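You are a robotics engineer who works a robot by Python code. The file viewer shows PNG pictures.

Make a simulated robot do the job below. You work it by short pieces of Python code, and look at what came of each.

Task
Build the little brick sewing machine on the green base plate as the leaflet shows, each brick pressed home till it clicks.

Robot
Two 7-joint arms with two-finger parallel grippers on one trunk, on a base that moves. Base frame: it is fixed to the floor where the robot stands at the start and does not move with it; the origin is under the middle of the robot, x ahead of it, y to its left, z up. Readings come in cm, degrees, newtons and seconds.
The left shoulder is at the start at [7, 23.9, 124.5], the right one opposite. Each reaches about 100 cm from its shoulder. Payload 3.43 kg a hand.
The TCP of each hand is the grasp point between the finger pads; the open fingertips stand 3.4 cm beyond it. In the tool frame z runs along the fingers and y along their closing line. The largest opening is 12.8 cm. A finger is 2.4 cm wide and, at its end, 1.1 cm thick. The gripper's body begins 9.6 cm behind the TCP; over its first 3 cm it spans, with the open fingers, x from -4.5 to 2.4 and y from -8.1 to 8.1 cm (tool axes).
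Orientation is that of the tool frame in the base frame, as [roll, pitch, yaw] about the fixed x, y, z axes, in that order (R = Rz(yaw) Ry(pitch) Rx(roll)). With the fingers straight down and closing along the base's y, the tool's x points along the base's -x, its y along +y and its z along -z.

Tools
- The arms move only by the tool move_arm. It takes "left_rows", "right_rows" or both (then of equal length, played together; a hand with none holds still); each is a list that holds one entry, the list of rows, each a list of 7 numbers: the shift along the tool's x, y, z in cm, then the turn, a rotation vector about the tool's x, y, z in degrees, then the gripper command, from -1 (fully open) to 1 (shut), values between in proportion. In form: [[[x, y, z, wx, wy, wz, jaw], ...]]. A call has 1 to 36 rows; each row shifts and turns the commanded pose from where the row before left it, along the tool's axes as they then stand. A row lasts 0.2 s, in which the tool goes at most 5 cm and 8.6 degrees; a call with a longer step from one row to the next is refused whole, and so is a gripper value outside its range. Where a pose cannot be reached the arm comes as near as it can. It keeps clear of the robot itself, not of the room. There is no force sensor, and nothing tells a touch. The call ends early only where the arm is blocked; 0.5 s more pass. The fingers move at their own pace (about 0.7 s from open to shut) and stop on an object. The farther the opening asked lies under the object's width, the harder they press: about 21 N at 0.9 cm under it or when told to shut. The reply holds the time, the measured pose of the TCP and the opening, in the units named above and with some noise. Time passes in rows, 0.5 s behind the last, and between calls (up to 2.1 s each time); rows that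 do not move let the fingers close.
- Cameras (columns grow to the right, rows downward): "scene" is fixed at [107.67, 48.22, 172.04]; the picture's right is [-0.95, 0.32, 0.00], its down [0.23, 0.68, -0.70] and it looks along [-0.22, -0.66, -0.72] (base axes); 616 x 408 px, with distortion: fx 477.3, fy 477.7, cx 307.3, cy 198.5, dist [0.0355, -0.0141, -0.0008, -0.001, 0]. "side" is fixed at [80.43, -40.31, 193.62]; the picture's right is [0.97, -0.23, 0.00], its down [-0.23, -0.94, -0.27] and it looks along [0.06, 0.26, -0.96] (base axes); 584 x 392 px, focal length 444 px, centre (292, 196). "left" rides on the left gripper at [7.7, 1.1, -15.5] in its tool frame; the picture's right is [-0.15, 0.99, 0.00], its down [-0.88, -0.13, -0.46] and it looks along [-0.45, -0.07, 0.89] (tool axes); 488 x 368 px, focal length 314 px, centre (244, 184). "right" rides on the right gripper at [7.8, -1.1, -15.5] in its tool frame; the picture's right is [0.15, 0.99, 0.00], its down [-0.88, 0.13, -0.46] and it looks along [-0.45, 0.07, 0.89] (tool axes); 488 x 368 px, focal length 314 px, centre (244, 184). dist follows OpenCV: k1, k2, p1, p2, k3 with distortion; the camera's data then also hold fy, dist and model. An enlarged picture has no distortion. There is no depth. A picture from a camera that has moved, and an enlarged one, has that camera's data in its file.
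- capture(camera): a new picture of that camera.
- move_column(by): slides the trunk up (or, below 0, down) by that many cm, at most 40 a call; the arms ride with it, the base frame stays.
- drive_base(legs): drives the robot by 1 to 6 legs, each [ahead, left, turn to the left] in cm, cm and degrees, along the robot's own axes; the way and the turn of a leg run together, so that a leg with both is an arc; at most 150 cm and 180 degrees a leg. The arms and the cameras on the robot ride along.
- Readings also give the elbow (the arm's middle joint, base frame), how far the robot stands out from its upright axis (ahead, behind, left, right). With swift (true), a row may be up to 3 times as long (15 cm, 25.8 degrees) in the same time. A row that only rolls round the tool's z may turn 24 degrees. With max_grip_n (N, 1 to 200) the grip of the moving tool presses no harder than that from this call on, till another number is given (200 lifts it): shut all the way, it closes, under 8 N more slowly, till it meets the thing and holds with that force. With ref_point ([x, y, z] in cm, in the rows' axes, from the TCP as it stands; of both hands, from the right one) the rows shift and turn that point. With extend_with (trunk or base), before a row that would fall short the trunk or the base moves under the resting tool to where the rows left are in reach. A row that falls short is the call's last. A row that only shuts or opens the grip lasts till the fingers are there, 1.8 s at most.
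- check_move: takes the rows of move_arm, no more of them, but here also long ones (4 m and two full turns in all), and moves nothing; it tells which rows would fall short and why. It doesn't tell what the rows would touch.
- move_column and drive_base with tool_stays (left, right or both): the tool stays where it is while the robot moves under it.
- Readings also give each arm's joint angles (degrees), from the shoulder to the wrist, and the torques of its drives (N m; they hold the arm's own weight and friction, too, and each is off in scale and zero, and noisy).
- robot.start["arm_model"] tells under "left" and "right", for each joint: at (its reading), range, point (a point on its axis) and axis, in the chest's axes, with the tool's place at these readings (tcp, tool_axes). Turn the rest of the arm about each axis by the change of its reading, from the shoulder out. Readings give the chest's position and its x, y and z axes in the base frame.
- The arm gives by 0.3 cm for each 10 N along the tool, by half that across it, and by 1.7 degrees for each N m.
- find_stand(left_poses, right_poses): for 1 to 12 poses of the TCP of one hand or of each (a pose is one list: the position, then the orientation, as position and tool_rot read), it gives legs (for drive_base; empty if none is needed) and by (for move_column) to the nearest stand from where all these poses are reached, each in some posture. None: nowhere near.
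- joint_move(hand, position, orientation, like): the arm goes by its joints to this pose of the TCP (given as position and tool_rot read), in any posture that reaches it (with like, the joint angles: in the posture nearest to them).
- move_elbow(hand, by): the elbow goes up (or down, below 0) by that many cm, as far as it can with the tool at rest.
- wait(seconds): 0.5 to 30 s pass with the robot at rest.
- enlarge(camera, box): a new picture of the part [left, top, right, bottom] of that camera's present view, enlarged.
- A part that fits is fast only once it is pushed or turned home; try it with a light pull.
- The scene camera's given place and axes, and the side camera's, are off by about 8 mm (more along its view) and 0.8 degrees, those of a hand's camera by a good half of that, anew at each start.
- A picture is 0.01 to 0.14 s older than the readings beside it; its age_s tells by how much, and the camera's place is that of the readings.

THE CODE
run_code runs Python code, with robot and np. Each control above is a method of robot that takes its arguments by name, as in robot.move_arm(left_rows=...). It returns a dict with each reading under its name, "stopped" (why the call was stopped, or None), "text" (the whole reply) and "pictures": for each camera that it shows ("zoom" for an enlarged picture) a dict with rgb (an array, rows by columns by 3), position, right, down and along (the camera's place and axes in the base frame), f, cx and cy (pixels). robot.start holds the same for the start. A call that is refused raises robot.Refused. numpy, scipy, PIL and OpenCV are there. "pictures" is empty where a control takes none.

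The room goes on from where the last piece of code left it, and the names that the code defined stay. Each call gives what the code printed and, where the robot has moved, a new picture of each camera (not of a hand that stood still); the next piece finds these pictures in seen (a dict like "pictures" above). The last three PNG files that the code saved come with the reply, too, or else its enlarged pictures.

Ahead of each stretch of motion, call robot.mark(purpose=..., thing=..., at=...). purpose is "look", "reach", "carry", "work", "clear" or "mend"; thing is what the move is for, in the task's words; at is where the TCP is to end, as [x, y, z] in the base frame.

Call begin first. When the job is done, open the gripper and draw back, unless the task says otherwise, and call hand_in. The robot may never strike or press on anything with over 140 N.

Request:
begin()

```text
The code runs in /workdir/runs/start0.
time: 0.0
left_position: [52.35, -0.09, 116.58]
left_tool_rot: [180.0, 0.1, -179.9]
left_finger_gap: 12.81
left_joint angles: [107.8, 17.2, -87.7, 103.2, -71.9, 93.3, -93.0]
left_joint torques: [26.24, 1.87, 8.53, -4.35, 0.33, 0.05, -0.08]
left_elbow: [47.11, 33.49, 137.26]
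right_position: [46.18, -38.81, 115.11]
right_tool_rot: [179.9, -0.1, -179.9]
right_finger_gap: 12.78
right_joint angles: [-19.3, 128.9, 19.8, 121.5, 120.4, -68.6, 39.1]
right_joint torques: [14.17, 15.34, 7.45, -3.62, -0.01, 0.0, -0.02]
right_elbow: [19.26, -56.56, 149.9]
trunk travel left (down, up): [-72.5, 21.5]
robot x, y, heading: [-0.02, -0.27, 0.1]
stands out: [57.7, 29.9, 39.2, 65.6]
chest position: [0.47, -0.16, 124.47]
chest axes: [[1.0, 0.0, -0.0036], [0.0, 1.0, 0.0014], [0.0036, -0.0014, 1.0]]
at 0 s; pictures: scene, right, left, side
```

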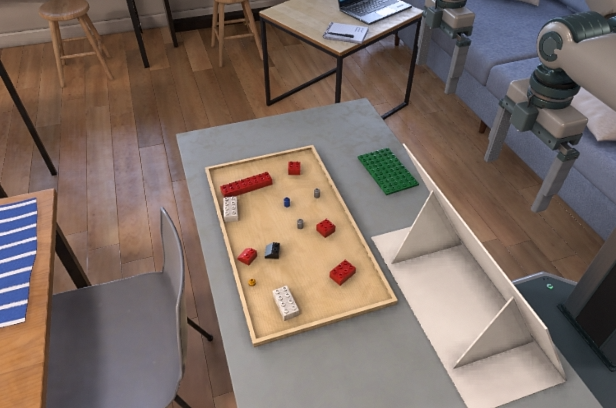

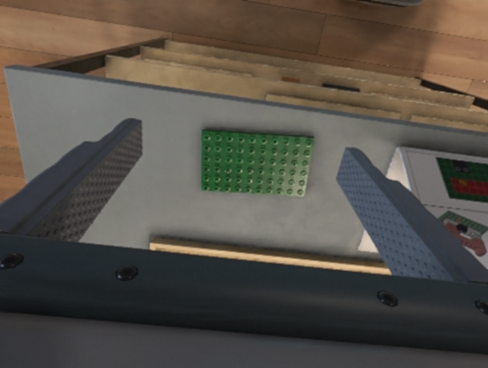

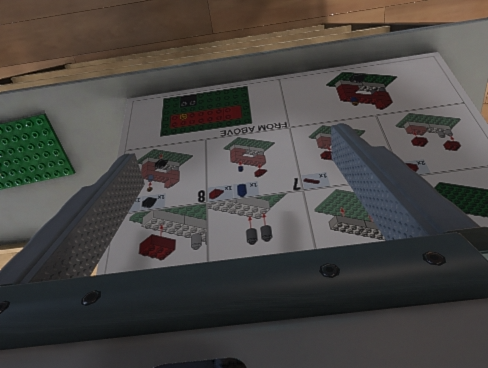

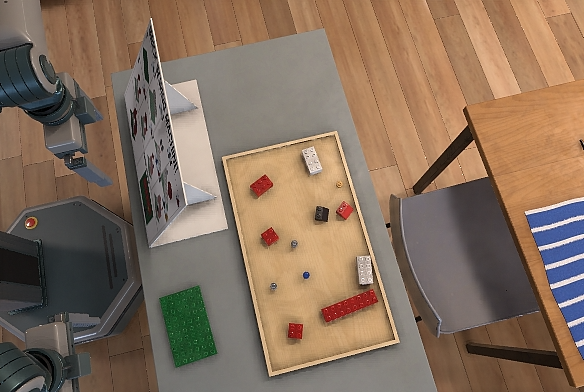

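```python
from PIL import Image
import cv2, json
s=robot.start
print(s.keys())
for k,v in s['pictures'].items():
    print(k,{a:(b if a!='rgb' else b.shape) for a,b in v.items()})
print(s['arm_model'])
def sv(p,n): Image.fromarray(p['rgb'] if isinstance(p,dict) else p).save(n)
r=robot.enlarge(camera='left',box=[100,40,488,300])
print(r['text'])
print({a:(b if a!='rgb' else b.shape) for a,b in r['pictures']['zoom'].items()})
sv(r['pictures']['zoom']['rgb'][::-1,::-1].copy(),'a.png')
```

```text
dict_keys(['stopped', 'text', 'time', 'left_position', 'left_tool_rot', 'left_finger_gap', 'left_joint angles', 'left_joint torques', 'left_elbow', 'right_position', 'right_tool_rot', 'right_finger_gap', 'right_joint angles', 'right_joint torques', 'right_elbow', 'trunk travel left (down, up)', 'robot x, y, heading', 'stands out', 'chest position', 'chest axes', 'pictures', 'arm_model'])
scene {'position': array([107.67,  48.22, 172.04]), 'right': array([-0.9484,  0.3172,  0.    ]), 'down': array([ 0.2271,  0.679 , -0.6981]), 'along': array([-0.2214, -0.6621, -0.716 ]), 'f': 477.3, 'cx': 307.3, 'cy': 198.5, 'fy': 477.7, 'dist': array([ 0.0355, -0.0141, -0.0008, -0.001 ,  0.    ]), 'model': 'radial', 'age_s': 0.075, 'rgb': (408, 616, 3)}
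right {'position': array([ 38.38, -39.85, 130.89]), 'right': array([-0.1473,  0.9891,  0.0023]), 'down': array([0.8809, 0.1302, 0.4551]), 'along': array([ 0.4499,  0.069 , -0.8904]), 'f': 314.4, 'cx': 244.0, 'cy': 184.0, 'age_s': 0.047, 'rgb': (368, 488, 3)}
left {'position': array([ 44.44,   1.  , 132.16]), 'right': array([ 1.441e-01,  9.895e-01, -2.000e-04]), 'down': array([ 0.8812, -0.1282,  0.4551]), 'along': array([ 0.4503, -0.0657, -0.8905]), 'f': 314.4, 'cx': 244.0, 'cy': 184.0, 'age_s': 0.043, 'rgb': (368, 488, 3)}
side {'position': array([ 80.43, -40.31, 193.62]), 'right': array([ 0.9722, -0.234 ,  0.    ]), 'down': array([-0.2253, -0.9363, -0.2693]), 'along': array([ 0.063 ,  0.2618, -0.9631]), 'f': 443.6, 'cx': 292.0, 'cy': 196.0, 'age_s': 0.053, 'rgb': (392, 584, 3)}
{'left': {'at': [107.76, 17.15, -87.66, 103.16, -71.9, 93.35, -93.03], 'range': [[-66.0, 170.0], [-23.0, 147.0], [-147.0, 147.0], [2.0, 144.0], [-164.0, 164.0], [-115.0, 115.0], [-172.0, 172.0]], 'point': [[6.55, 16.5, 0.04], [6.55, 24.11, 0.03], [18.23, 27.91, 3.81], [46.36, 33.65, 13.06], [50.03, 23.14, 14.75], [51.26, 0.33, 16.14], [51.3, 0.32, 10.64]], 'axis': [[0.0, -1.0, 0.0014], [-0.3084, 0.0013, 0.9513], [-0.909, -0.2953, -0.2943], [0.3196, -0.0404, -0.9467], [-0.0537, 0.9967, -0.0606], [0.9985, 0.0542, 0.0066], [-0.0067, 0.0019, 1.0]], 'slides': [False, False, False, False, False, False, False], 'tcp': [51.42, 0.28, -7.46], 'tool_axes': [[-1.0, -0.0013, -0.0067], [-0.0013, 1.0, -0.0019], [0.0067, -0.0019, -1.0]]}, 'right': {'at': [-19.33, 128.91, 19.83, 121.45, 120.41, -68.64, 39.1], 'range': [[-66.0, 170.0], [-23.0, 147.0], [-147.0, 147.0], [2.0, 144.0], [-164.0, 164.0], [-115.0, 115.0], [-172.0, 172.0]], 'point': [[6.55, -16.16, 0.08], [6.55, -23.77, 0.09], [9.19, -33.76, 7.73], [18.55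, -56.38, 25.37], [28.59, -51.85, 23.04], [45.17, -38.41, 14.79], [45.21, -38.42, 9.29]], 'axis': [[0.0, -1.0, 0.0014], [-0.9448, 0.0005, 0.3276], [0.2058, -0.7773, 0.5946], [-0.0807, 0.592, 0.8019], [0.7246, 0.5873, -0.3607], [0.6311, -0.7757, 0.0049], [0.0061, -0.0014, -1.0]], 'slides': [False, False, False, False, False, False, False], 'tcp': [45.32, -38.44, -8.81], 'tool_axes': [[-1.0, -0.0006, -0.0061], [-0.0006, 1.0, -0.0014], [0.0061, -0.0014, -1.0]]}}
1.26 times; it has an f, cx and cy of its own
{'position': array([ 44.44,   1.  , 132.16]), 'right': array([ 1.441e-01,  9.895e-01, -2.000e-04]), 'down': array([ 0.8812, -0.1282,  0.4551]), 'along': array([ 0.4503, -0.0657, -0.8905]), 'f': 395.5, 'cx': 181.1, 'cy': 201.6, 'age_s': 0.043, 'rgb': (368, 488, 3)}
at 0 s; pictures: a.png
```

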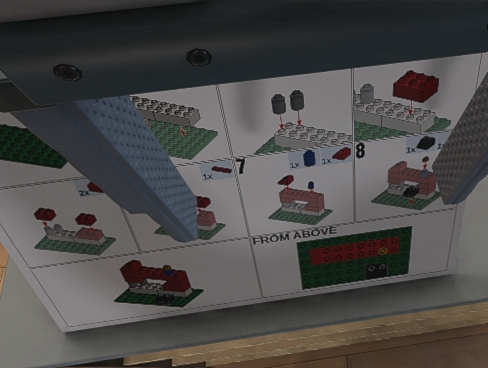

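```python
def zoom(cam,box):
    r=robot.enlarge(camera=cam,box=[int(b) for b in box]); return r['pictures']['zoom']
z1=zoom('side',[100,10,250,130]); z2=zoom('side',[100,130,250,260]); 
z3=zoom('side',[210,120,410,380])
sv(z1,'a.png');sv(z2,'b.png');sv(z3,'c.png')
print(z1['rgb'].shape,z1['f'],z3['f'])
```

```text
(392, 584, 3) 1449.0 668.8
at 0 s; pictures: a.png, b.png, c.png
```

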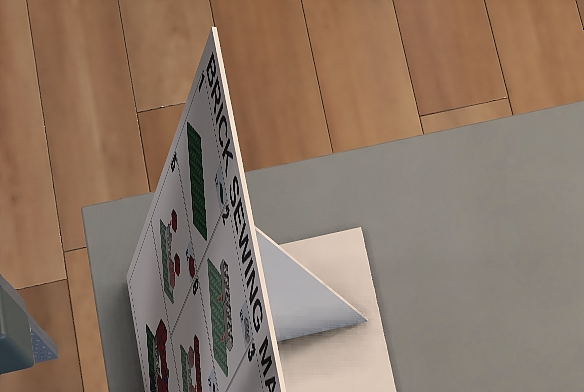

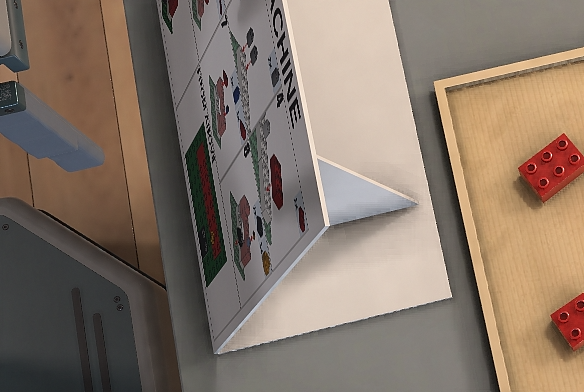

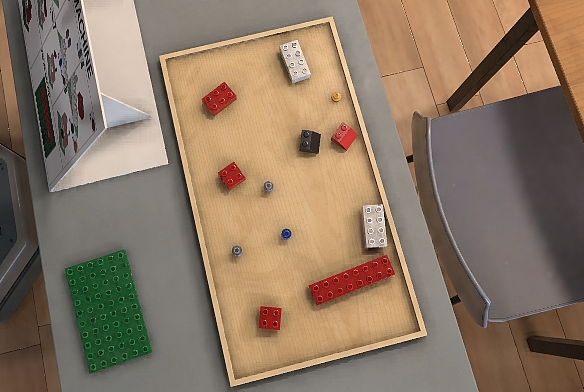

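```python
def proj(p,P):
    P=np.asarray(P,float); d=P-p['position']
    x=d@p['right']; y=d@p['down']; z=d@p['along']
    u=x/z; v=y/z
    if 'dist' in p:
        k1,k2,p1,p2,k3=p['dist']; r2=u*u+v*v; s=1+k1*r2+k2*r2*r2+k3*r2**3
        u,v=u*s+2*p1*u*v+p2*(r2+2*u*u), v*s+p1*(r2+2*v*v)+2*p2*u*v
    return np.stack([p['cx']+p['f']*u,p['cy']+p.get('fy',p['f'])*v],-1)
def ray(p,uv):
    u=(uv[0]-p['cx'])/p['f']; v=(uv[1]-p['cy'])/p.get('fy',p['f'])
    if 'dist' in p:
        q=cv2.undistortPoints(np.array([[[u,v]]],float),np.eye(3),np.array(p['dist']))[0,0]; u,v=q
    d=p['along']+u*p['right']+v*p['down']; return d/np.linalg.norm(d)
def onz(p,uv,z):
    d=ray(p,uv); return p['position']+d*(z-p['position'][2])/d[2]
def tri(obs):
    A=np.zeros((3,3));b=np.zeros(3)
    for p,uv in obs:
        d=ray(p,uv);M=np.eye(3)-np.outer(d,d);A+=M;b+=M@p['position']
    X=np.linalg.solve(A,b)
    return X,[float(np.linalg.norm(np.cross(X-p['position'],ray(p,uv)))) for p,uv in obs]
P0=s['pictures']
sc,sd,L0,R0=P0['scene'],P0['side'],P0['left'],P0['right']
# tray corners
for a,b in [((206,167),(399,342)),((314,146),(268,376)),((397,301),(222,157)),((253,345),(337,131)),((405,144),(186,204)),((359,154),(217,354)),((419,183),(160,297))]:
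    print(tri([(sc,a),(sd,b)]))
tiles=[]
for box in [[120,40,260,150],[230,40,370,150],[350,40,488,150],[100,130,240,240],[200,130,340,240],[300,100,440,210],[350,130,488,240],[100,190,240,300],[200,190,340,300],[300,170,440,280]]:
    tiles.append(zoom('left',box))
def mont(ims,nc):
    ims=[i['rgb'] if isinstance(i,dict) else i for i in ims]
    h=max(i.shape[0] for i in ims);w=max(i.shape[1] for i in ims)
    nr=(len(ims)+nc-1)//nc
    M=np.zeros((nr*h,nc*w,3),np.uint8)
    for k,i in enumerate(ims): M[(k//nc)*h:(k//nc)*h+i.shape[0],(k%nc)*w:(k%nc)*w+i.shape[1]]=i
    return M
fl=lambda t:np.clip(t['rgb'][::-1,::-1].astype(float)*1.6,0,255).astype(np.uint8)
sv(mont([fl(t) for t in tiles[:3][::-1]+tiles[3:4]],2),'a.png')
sv(mont([fl(t) for t in tiles[4:7][::-1]],2),'b.png')
sv(mont([fl(t) for t in tiles[7:][::-1]],2),'c.png')
```

```text
(array([103.16727859, -50.78460834,  86.33512407]), [0.04654599151933902, 0.046545991519351244])
(array([ 72.3649648 , -50.98847833,  85.39148277]), [0.11688813431755929, 0.1168881343175743])
(array([72.66024562,  3.05443842, 86.39933456]), [0.3076253613958502, 0.3076253613958548])
(array([103.29332703,   3.1577423 ,  86.46840819]), [0.2896343860796365, 0.2896343860796223])
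(array([ 66.04206446, -15.10916696, 112.27299671]), [0.19198268573681282, 0.19198268573682112])
(array([ 61.85565606, -43.57400725,  85.558231  ]), [0.04393636326551738, 0.043936363265524546])
(array([ 51.28534285, -27.8881674 ,  85.49792279]), [0.15787304002135075, 0.1578730400213443])
at 0 s; pictures: a.png, b.png, c.png
```

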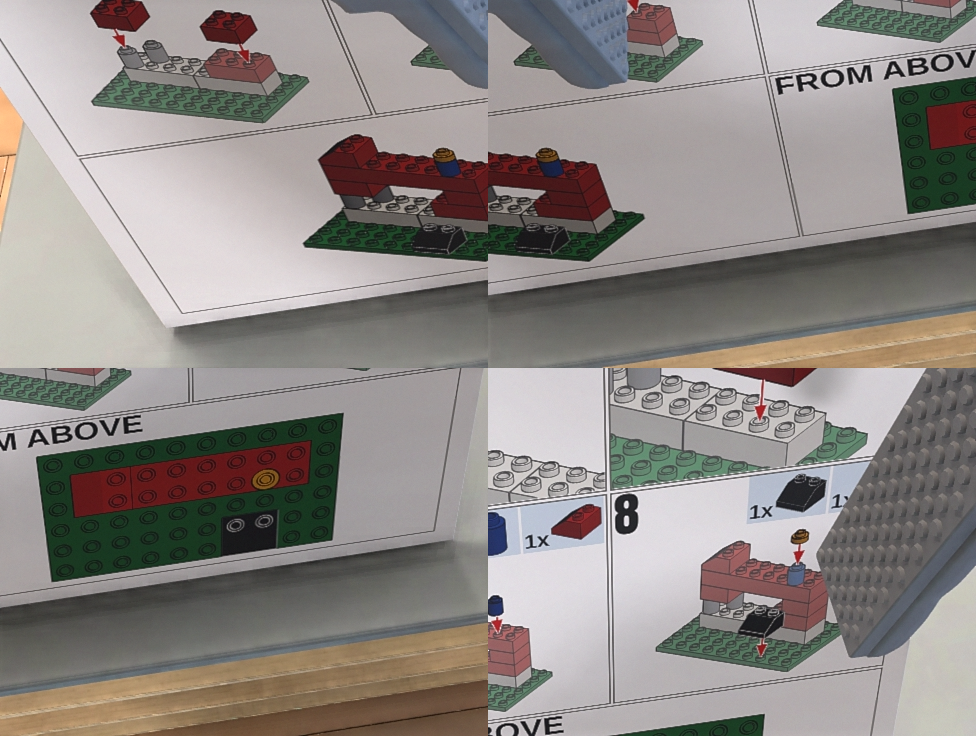

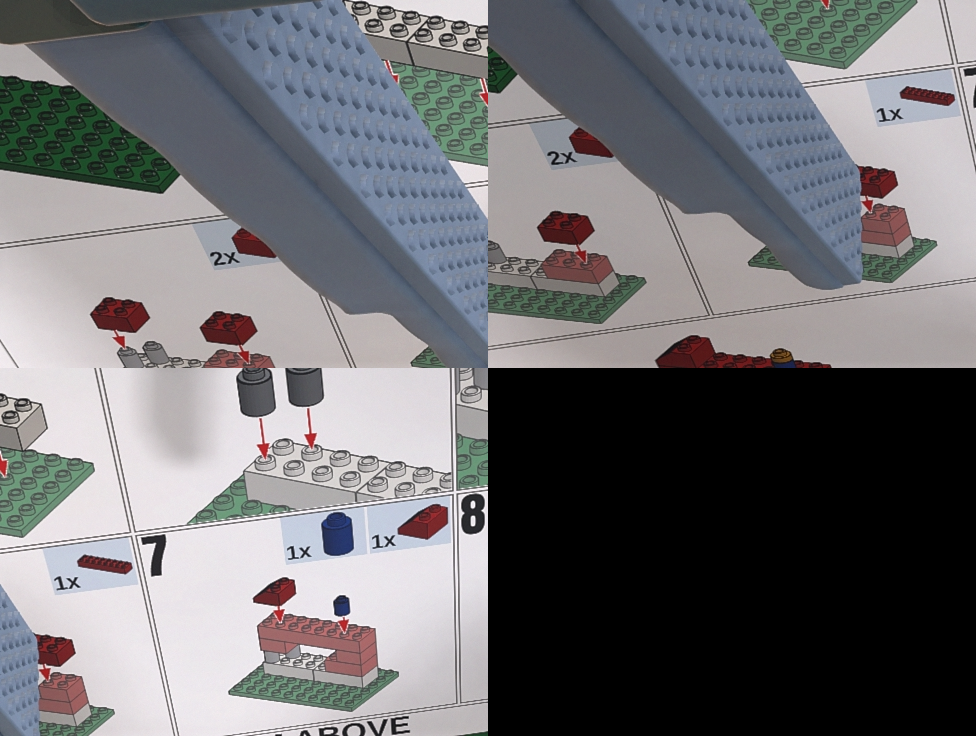

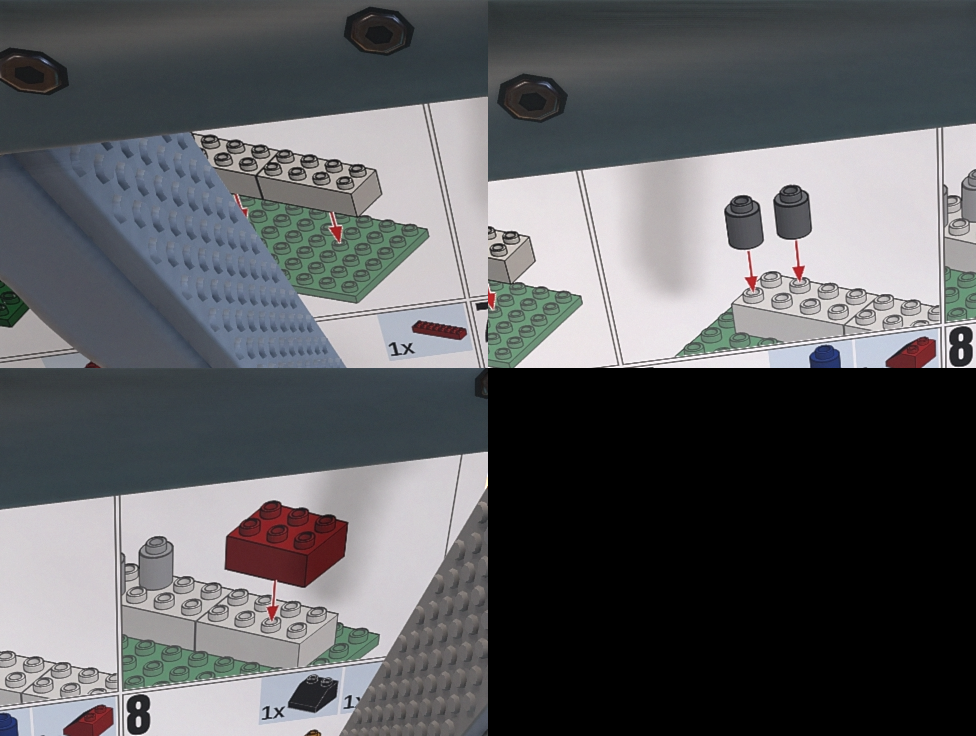

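```python
# leaflet plane
zA=zoom('left',[380,30,488,120]); zB=zoom('left',[90,70,190,150])
sv(mont([zA,zB],2),'a.png')
zs=[zoom('side',[110,10,200,70]),zoom('side',[110,60,200,120]),zoom('side',[115,110,205,170]),zoom('side',[120,160,210,220]),zoom('side',[120,200,210,260])]
sv(mont(zs[:4],2),'b.png')
print(zA['f'],zs[0]['f'])
print(tri([(z1,(215,27)),(sc,(548,327))]))
print(tri([(z2,(328,226)),(sc,(404,144))]))
print(tri([(z2,(217,354)),(L0,(133,97))]))
```

```text
1285.7 2878.2
(array([ 65.79786229,  27.01708106, 112.62165608]), [0.03517947882242983, 0.03517947882241867])
(array([ 66.15428674, -15.29576221, 112.15611629]), [0.1856555539015496, 0.18565555390154348])
(array([ 51.21589466, -15.84022728,  87.26539215]), [0.12088882768932796, 0.12088882768932867])
at 0 s; pictures: a.png, b.png
```

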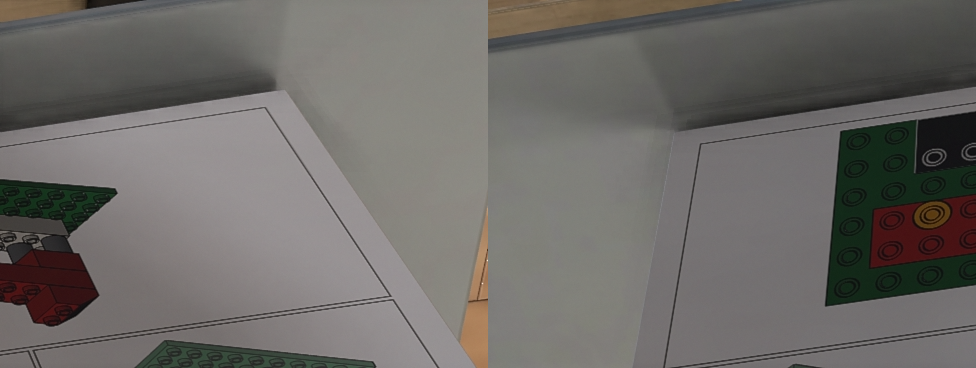

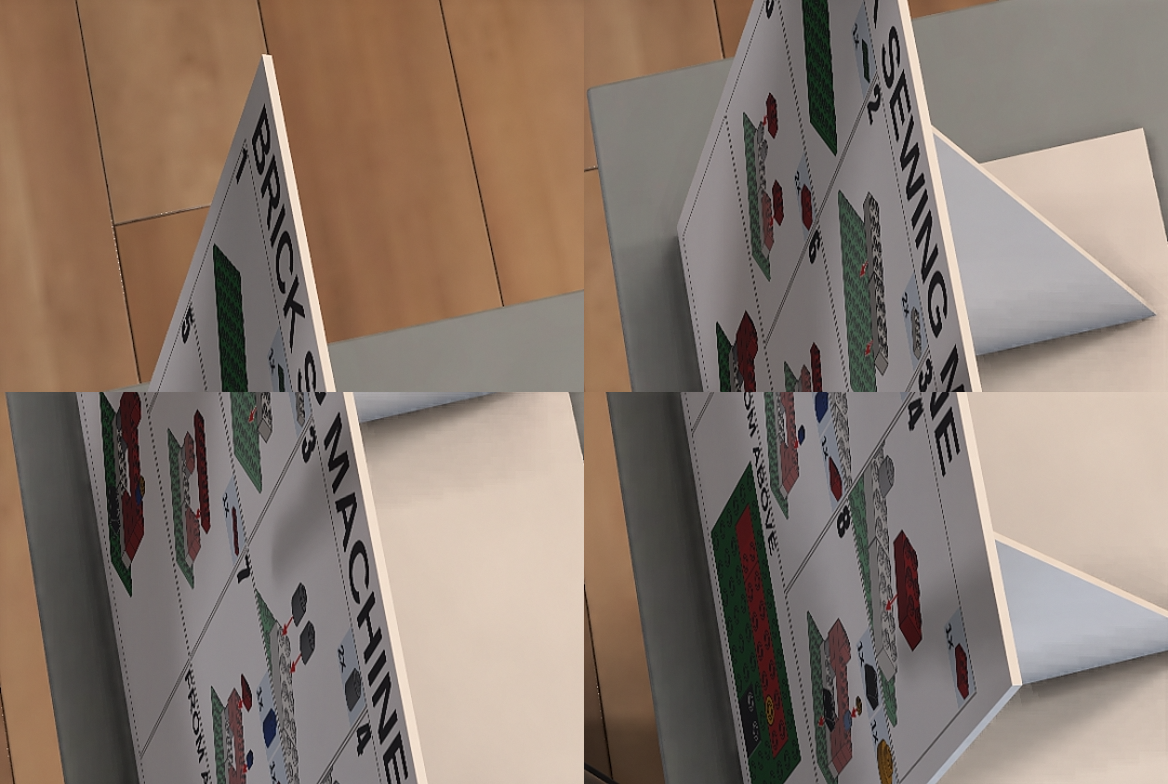

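```python
def render(pics,O,U,V,W,H,res):
    xs=(np.arange(int(W*res))+.5)/res; ys=(np.arange(int(H*res))+.5)/res
    G=O+xs[None,:,None]*U+ys[:,None,None]*V
    out=np.zeros(G.shape[:2]+(3,),np.float32); ws=np.zeros(G.shape[:2],np.float32)
    for p in pics:
        uv=proj(p,G).astype(np.float32); h,w=p['rgb'].shape[:2]
        m=np.minimum(np.minimum(uv[...,0],w-1-uv[...,0]),np.minimum(uv[...,1],h-1-uv[...,1])).clip(0,30)
        im=cv2.remap(p['rgb'],uv[...,0]-.5,uv[...,1]-.5,cv2.INTER_CUBIC)
        out+=im*m[...,None]; ws+=m
    return (out/np.maximum(ws,1e-6)[...,None]).clip(0,255).astype(np.uint8)
TL=np.array([65.7,27.0,112.6]);TR=np.array([66.0,-15.3,112.2]);BR=np.array([51.2,-15.8,87.2])
U=(TR-TL);Wd=np.linalg.norm(U);U/=Wd;V=BR-TR;V-=U*(V@U);Hd=np.linalg.norm(V);V/=Hd
lt=[zoom('left',[x,y,x+82,y+62]) for x in range(90,410,63) for y in range(40,270,48)]+[zoom('left',[406,y,488,y+62]) for y in range(40,240,48)]
st=[zoom('side',[x,y,x+97,y+65]) for x in [105] for y in range(5,250,50)]
A=render(lt,TL-U-V,U,V,Wd+2,Hd+2,45)
B=render(st,TL-U-V,U,V,Wd+2,Hd+2,45)
g=lambda a,k=1.7:np.clip(a.astype(float)*k,0,255).astype(np.uint8)
sv(g(A),'a.png');sv(g(B,1.6),'b.png')
print(A.shape)
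```

```text
(1397, 1993, 3)
at 0 s; pictures: a.png, b.png
```

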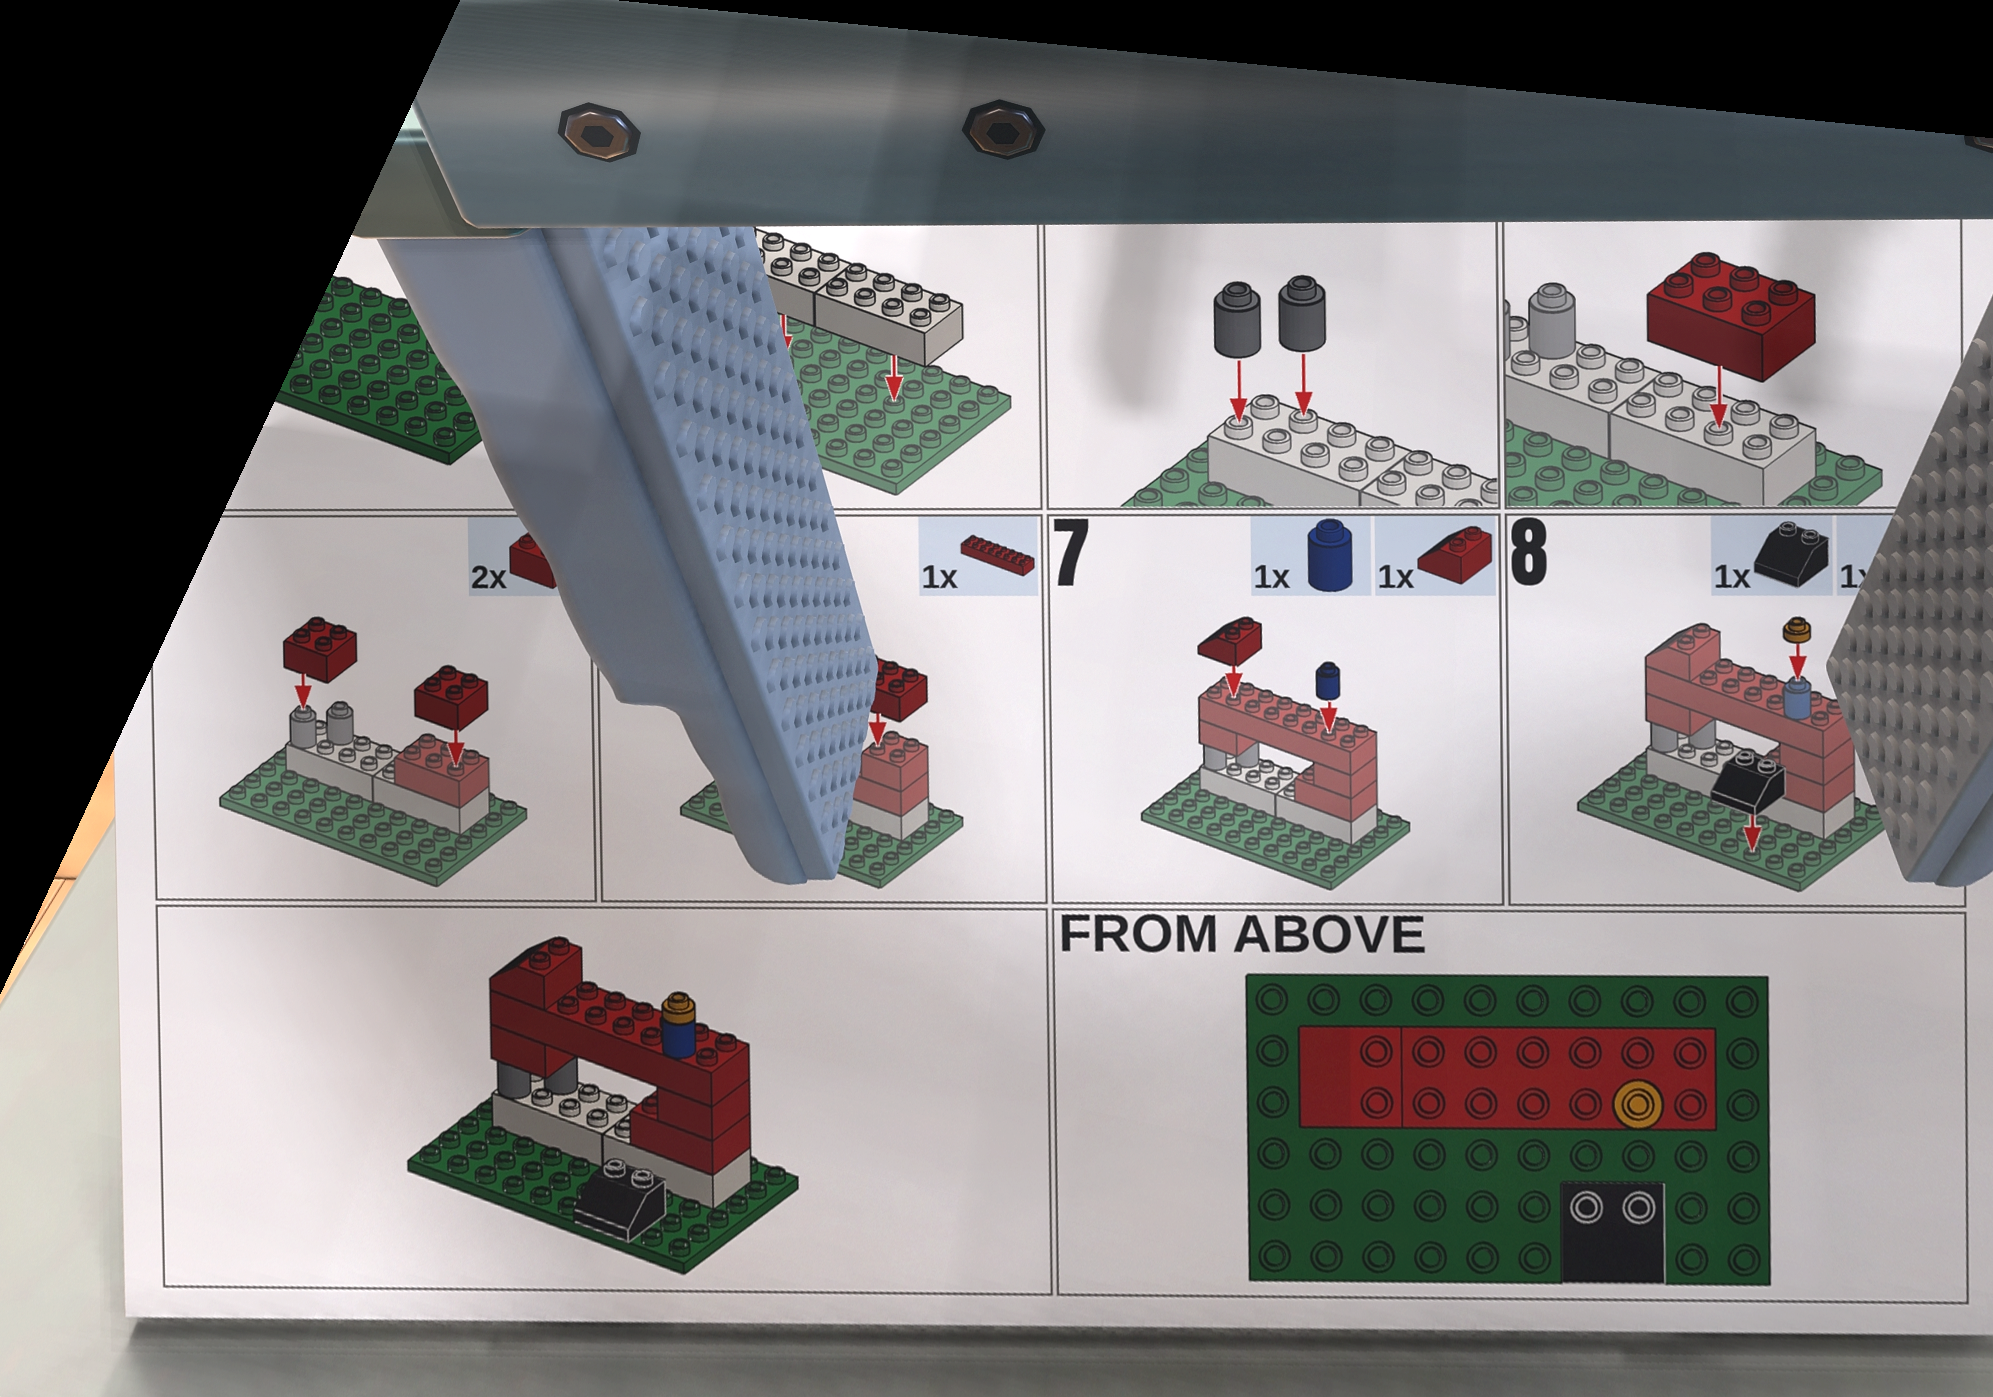

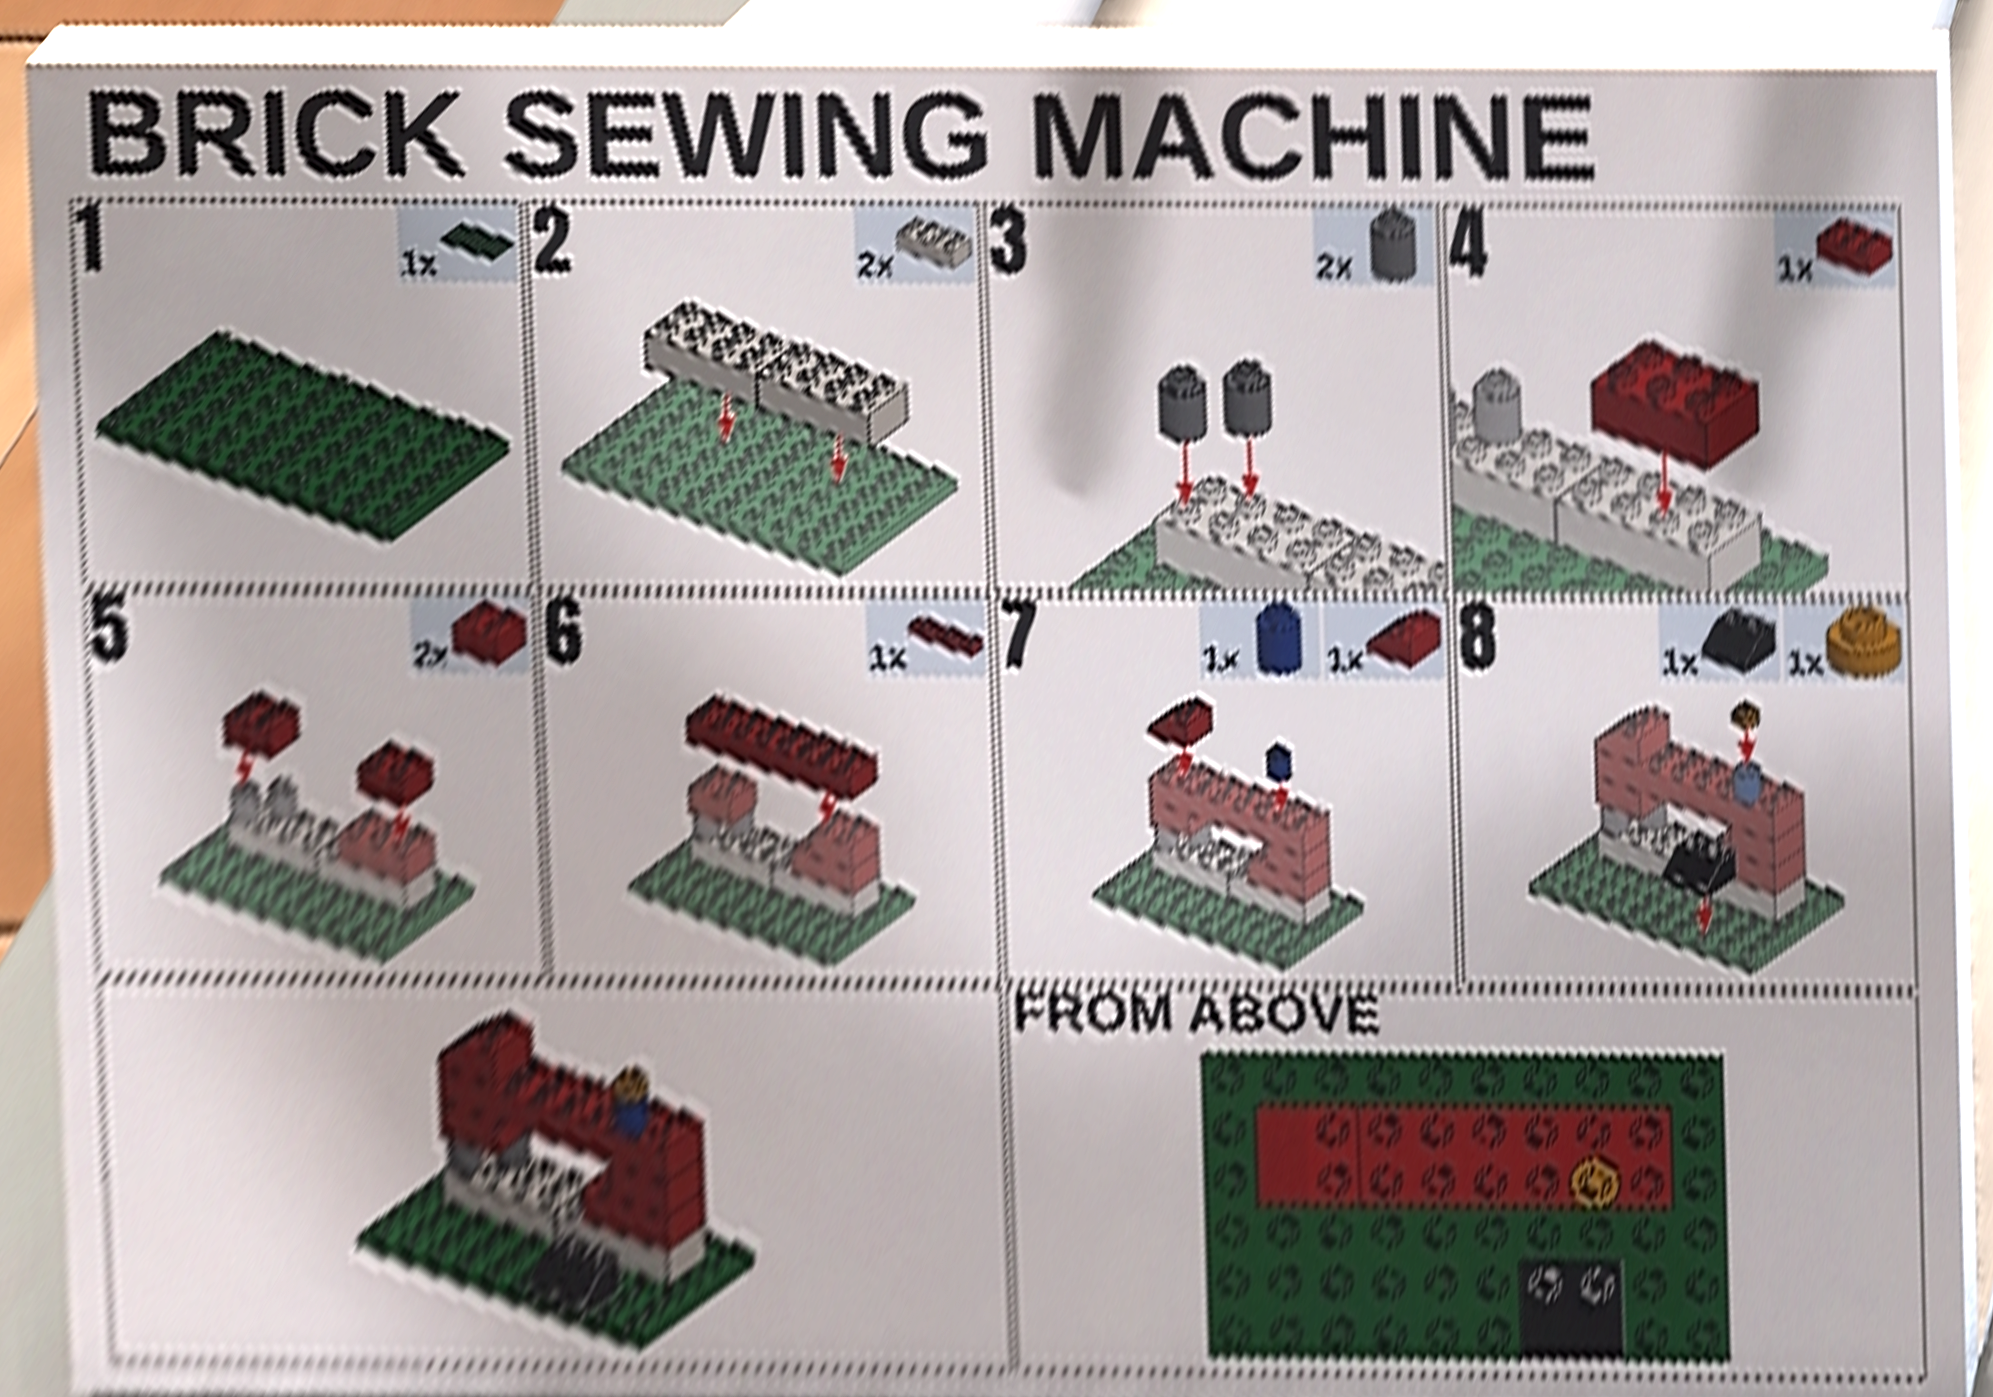

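```python
sdt=[zoom('side',[x,y,x+110,y+74]) for x in range(140,380,85) for y in range(110,330,52)]
sct=[zoom('scene',[x,y,x+110,y+73]) for x in range(180,400,80) for y in range(130,310,52)]
ex=np.array([1.,0,0]);ey=np.array([0,1.,0]);ez=np.array([0,0,1.])
# top view: image right = -y, image down = -x
A=render(sdt,np.array([106,6,87.3]),-ey,-ex,60,60,22)
B=render(sct,np.array([106,6,87.3]),-ey,-ex,60,60,22)
sv(A,'a.png');sv(B,'b.png')
C=render([zoom('side',[0,150,220,392])],np.array([70,40,20.]),-ey,-ex,90,80,8)
sv(mont([zoom('side',[0,170,220,392]),zoom('right',[0,0,300,150]),zoom('right',[200,0,488,150]),zoom('scene',[460,240,616,408])],2),'c.png')
for uv in [(112,73),(323,29),(163,390),(441,390)]: print(onz(sd,uv,85))
for uv in [(176,134),(366,98)]: print(onz(sc,uv,85))
for uv in [(5,66),(488,132)]: print(onz(R0,uv,85))
```

```text
[47.53941705 35.04718336 85.        ]
[107.6263685   35.05963129  85.        ]
[ 48.44827267 -48.31175681  85.        ]
[109.67540474 -63.04858967  85.        ]
[108.76890842 -69.33080266  85.        ]
[ 48.74805586 -68.80587543  85.        ]
[ 48.36382488 -71.44153557  85.        ]
[47.42041257 -1.04418861 85.        ]
at 0 s; pictures: a.png, b.png, c.png
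```

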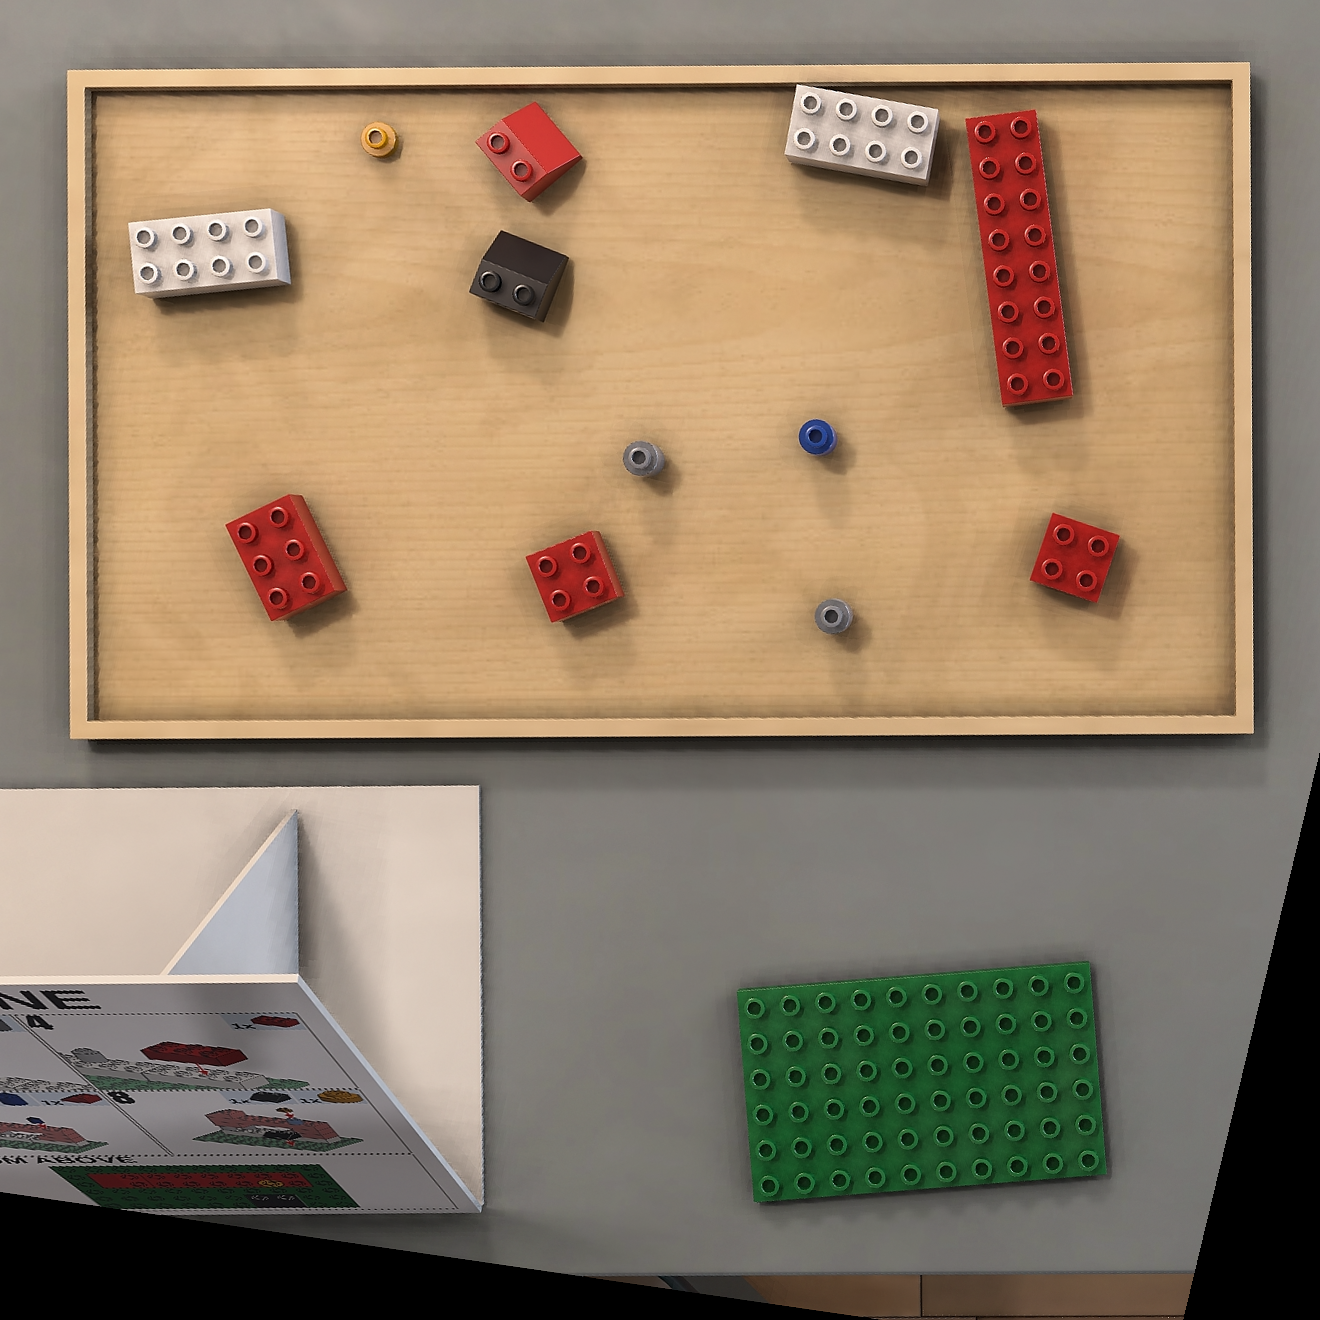

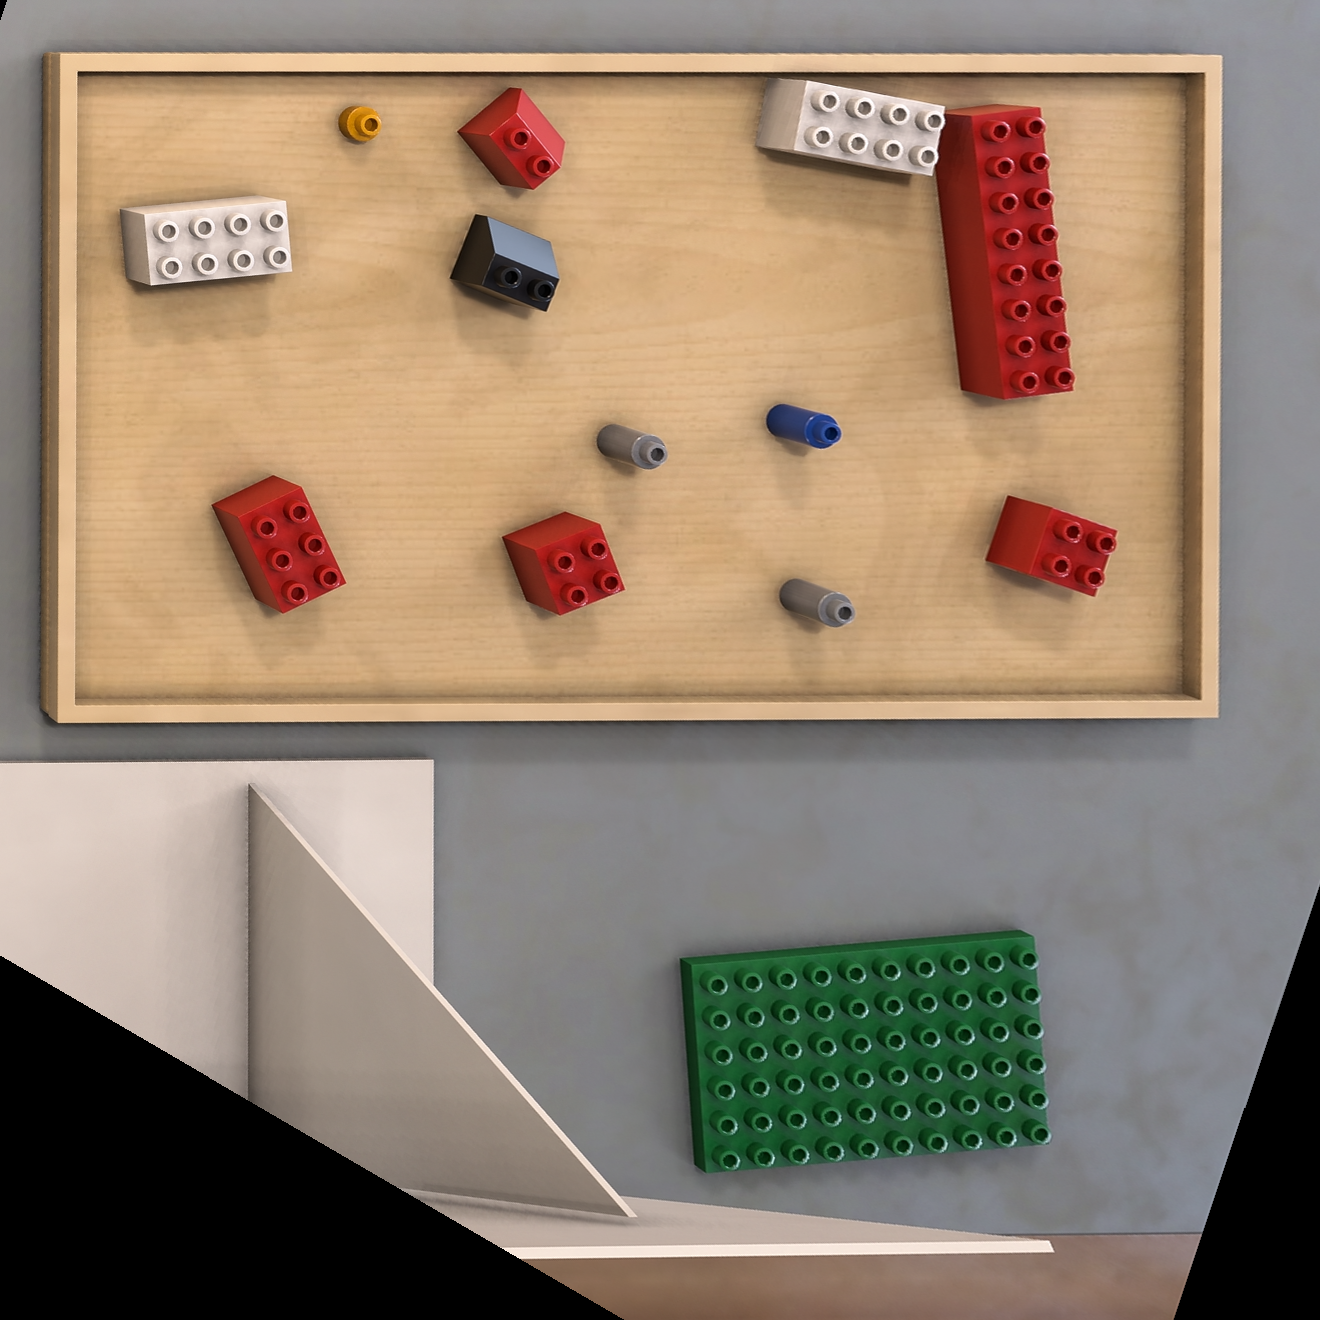

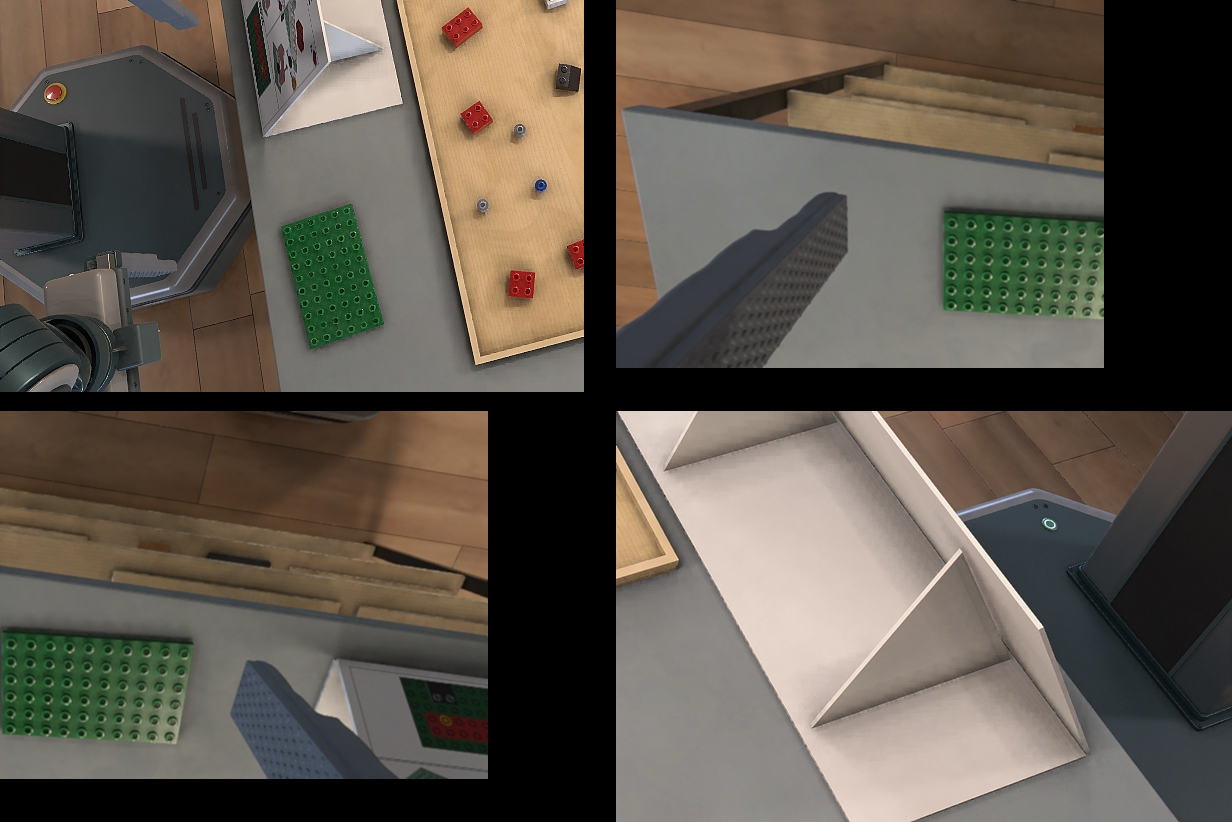

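```python
def zat(cam,ref,P,k=6):
    h,w=ref['rgb'].shape[:2]; uv=proj(ref,P); bw,bh=w/k,h/k
    x0=np.clip(uv[0]-bw/2,0,w-bw);y0=np.clip(uv[1]-bh/2,0,h-bh)
    return zoom(cam,[np.floor(x0),np.floor(y0),min(w,np.floor(x0)+np.ceil(bw)),min(h,np.floor(y0)+np.ceil(bh))])
up=lambda p,k=2:cv2.resize(p['rgb'] if isinstance(p,dict) else p,None,fx=k,fy=k,interpolation=cv2.INTER_CUBIC)
a=zat('side',sd,[99,-35,87]);b=zat('scene',sc,[99,-35,87]);c=zat('right',R0,[56,-36,86],4)
sv(up(a),'a.png');sv(up(b),'b.png');sv(up(c),'c.png')
print(a['f'],b['f'],c['f'])
```

```text
2634.5 2865.5 1257.8
at 0 s; pictures: a.png, b.png, c.png
```

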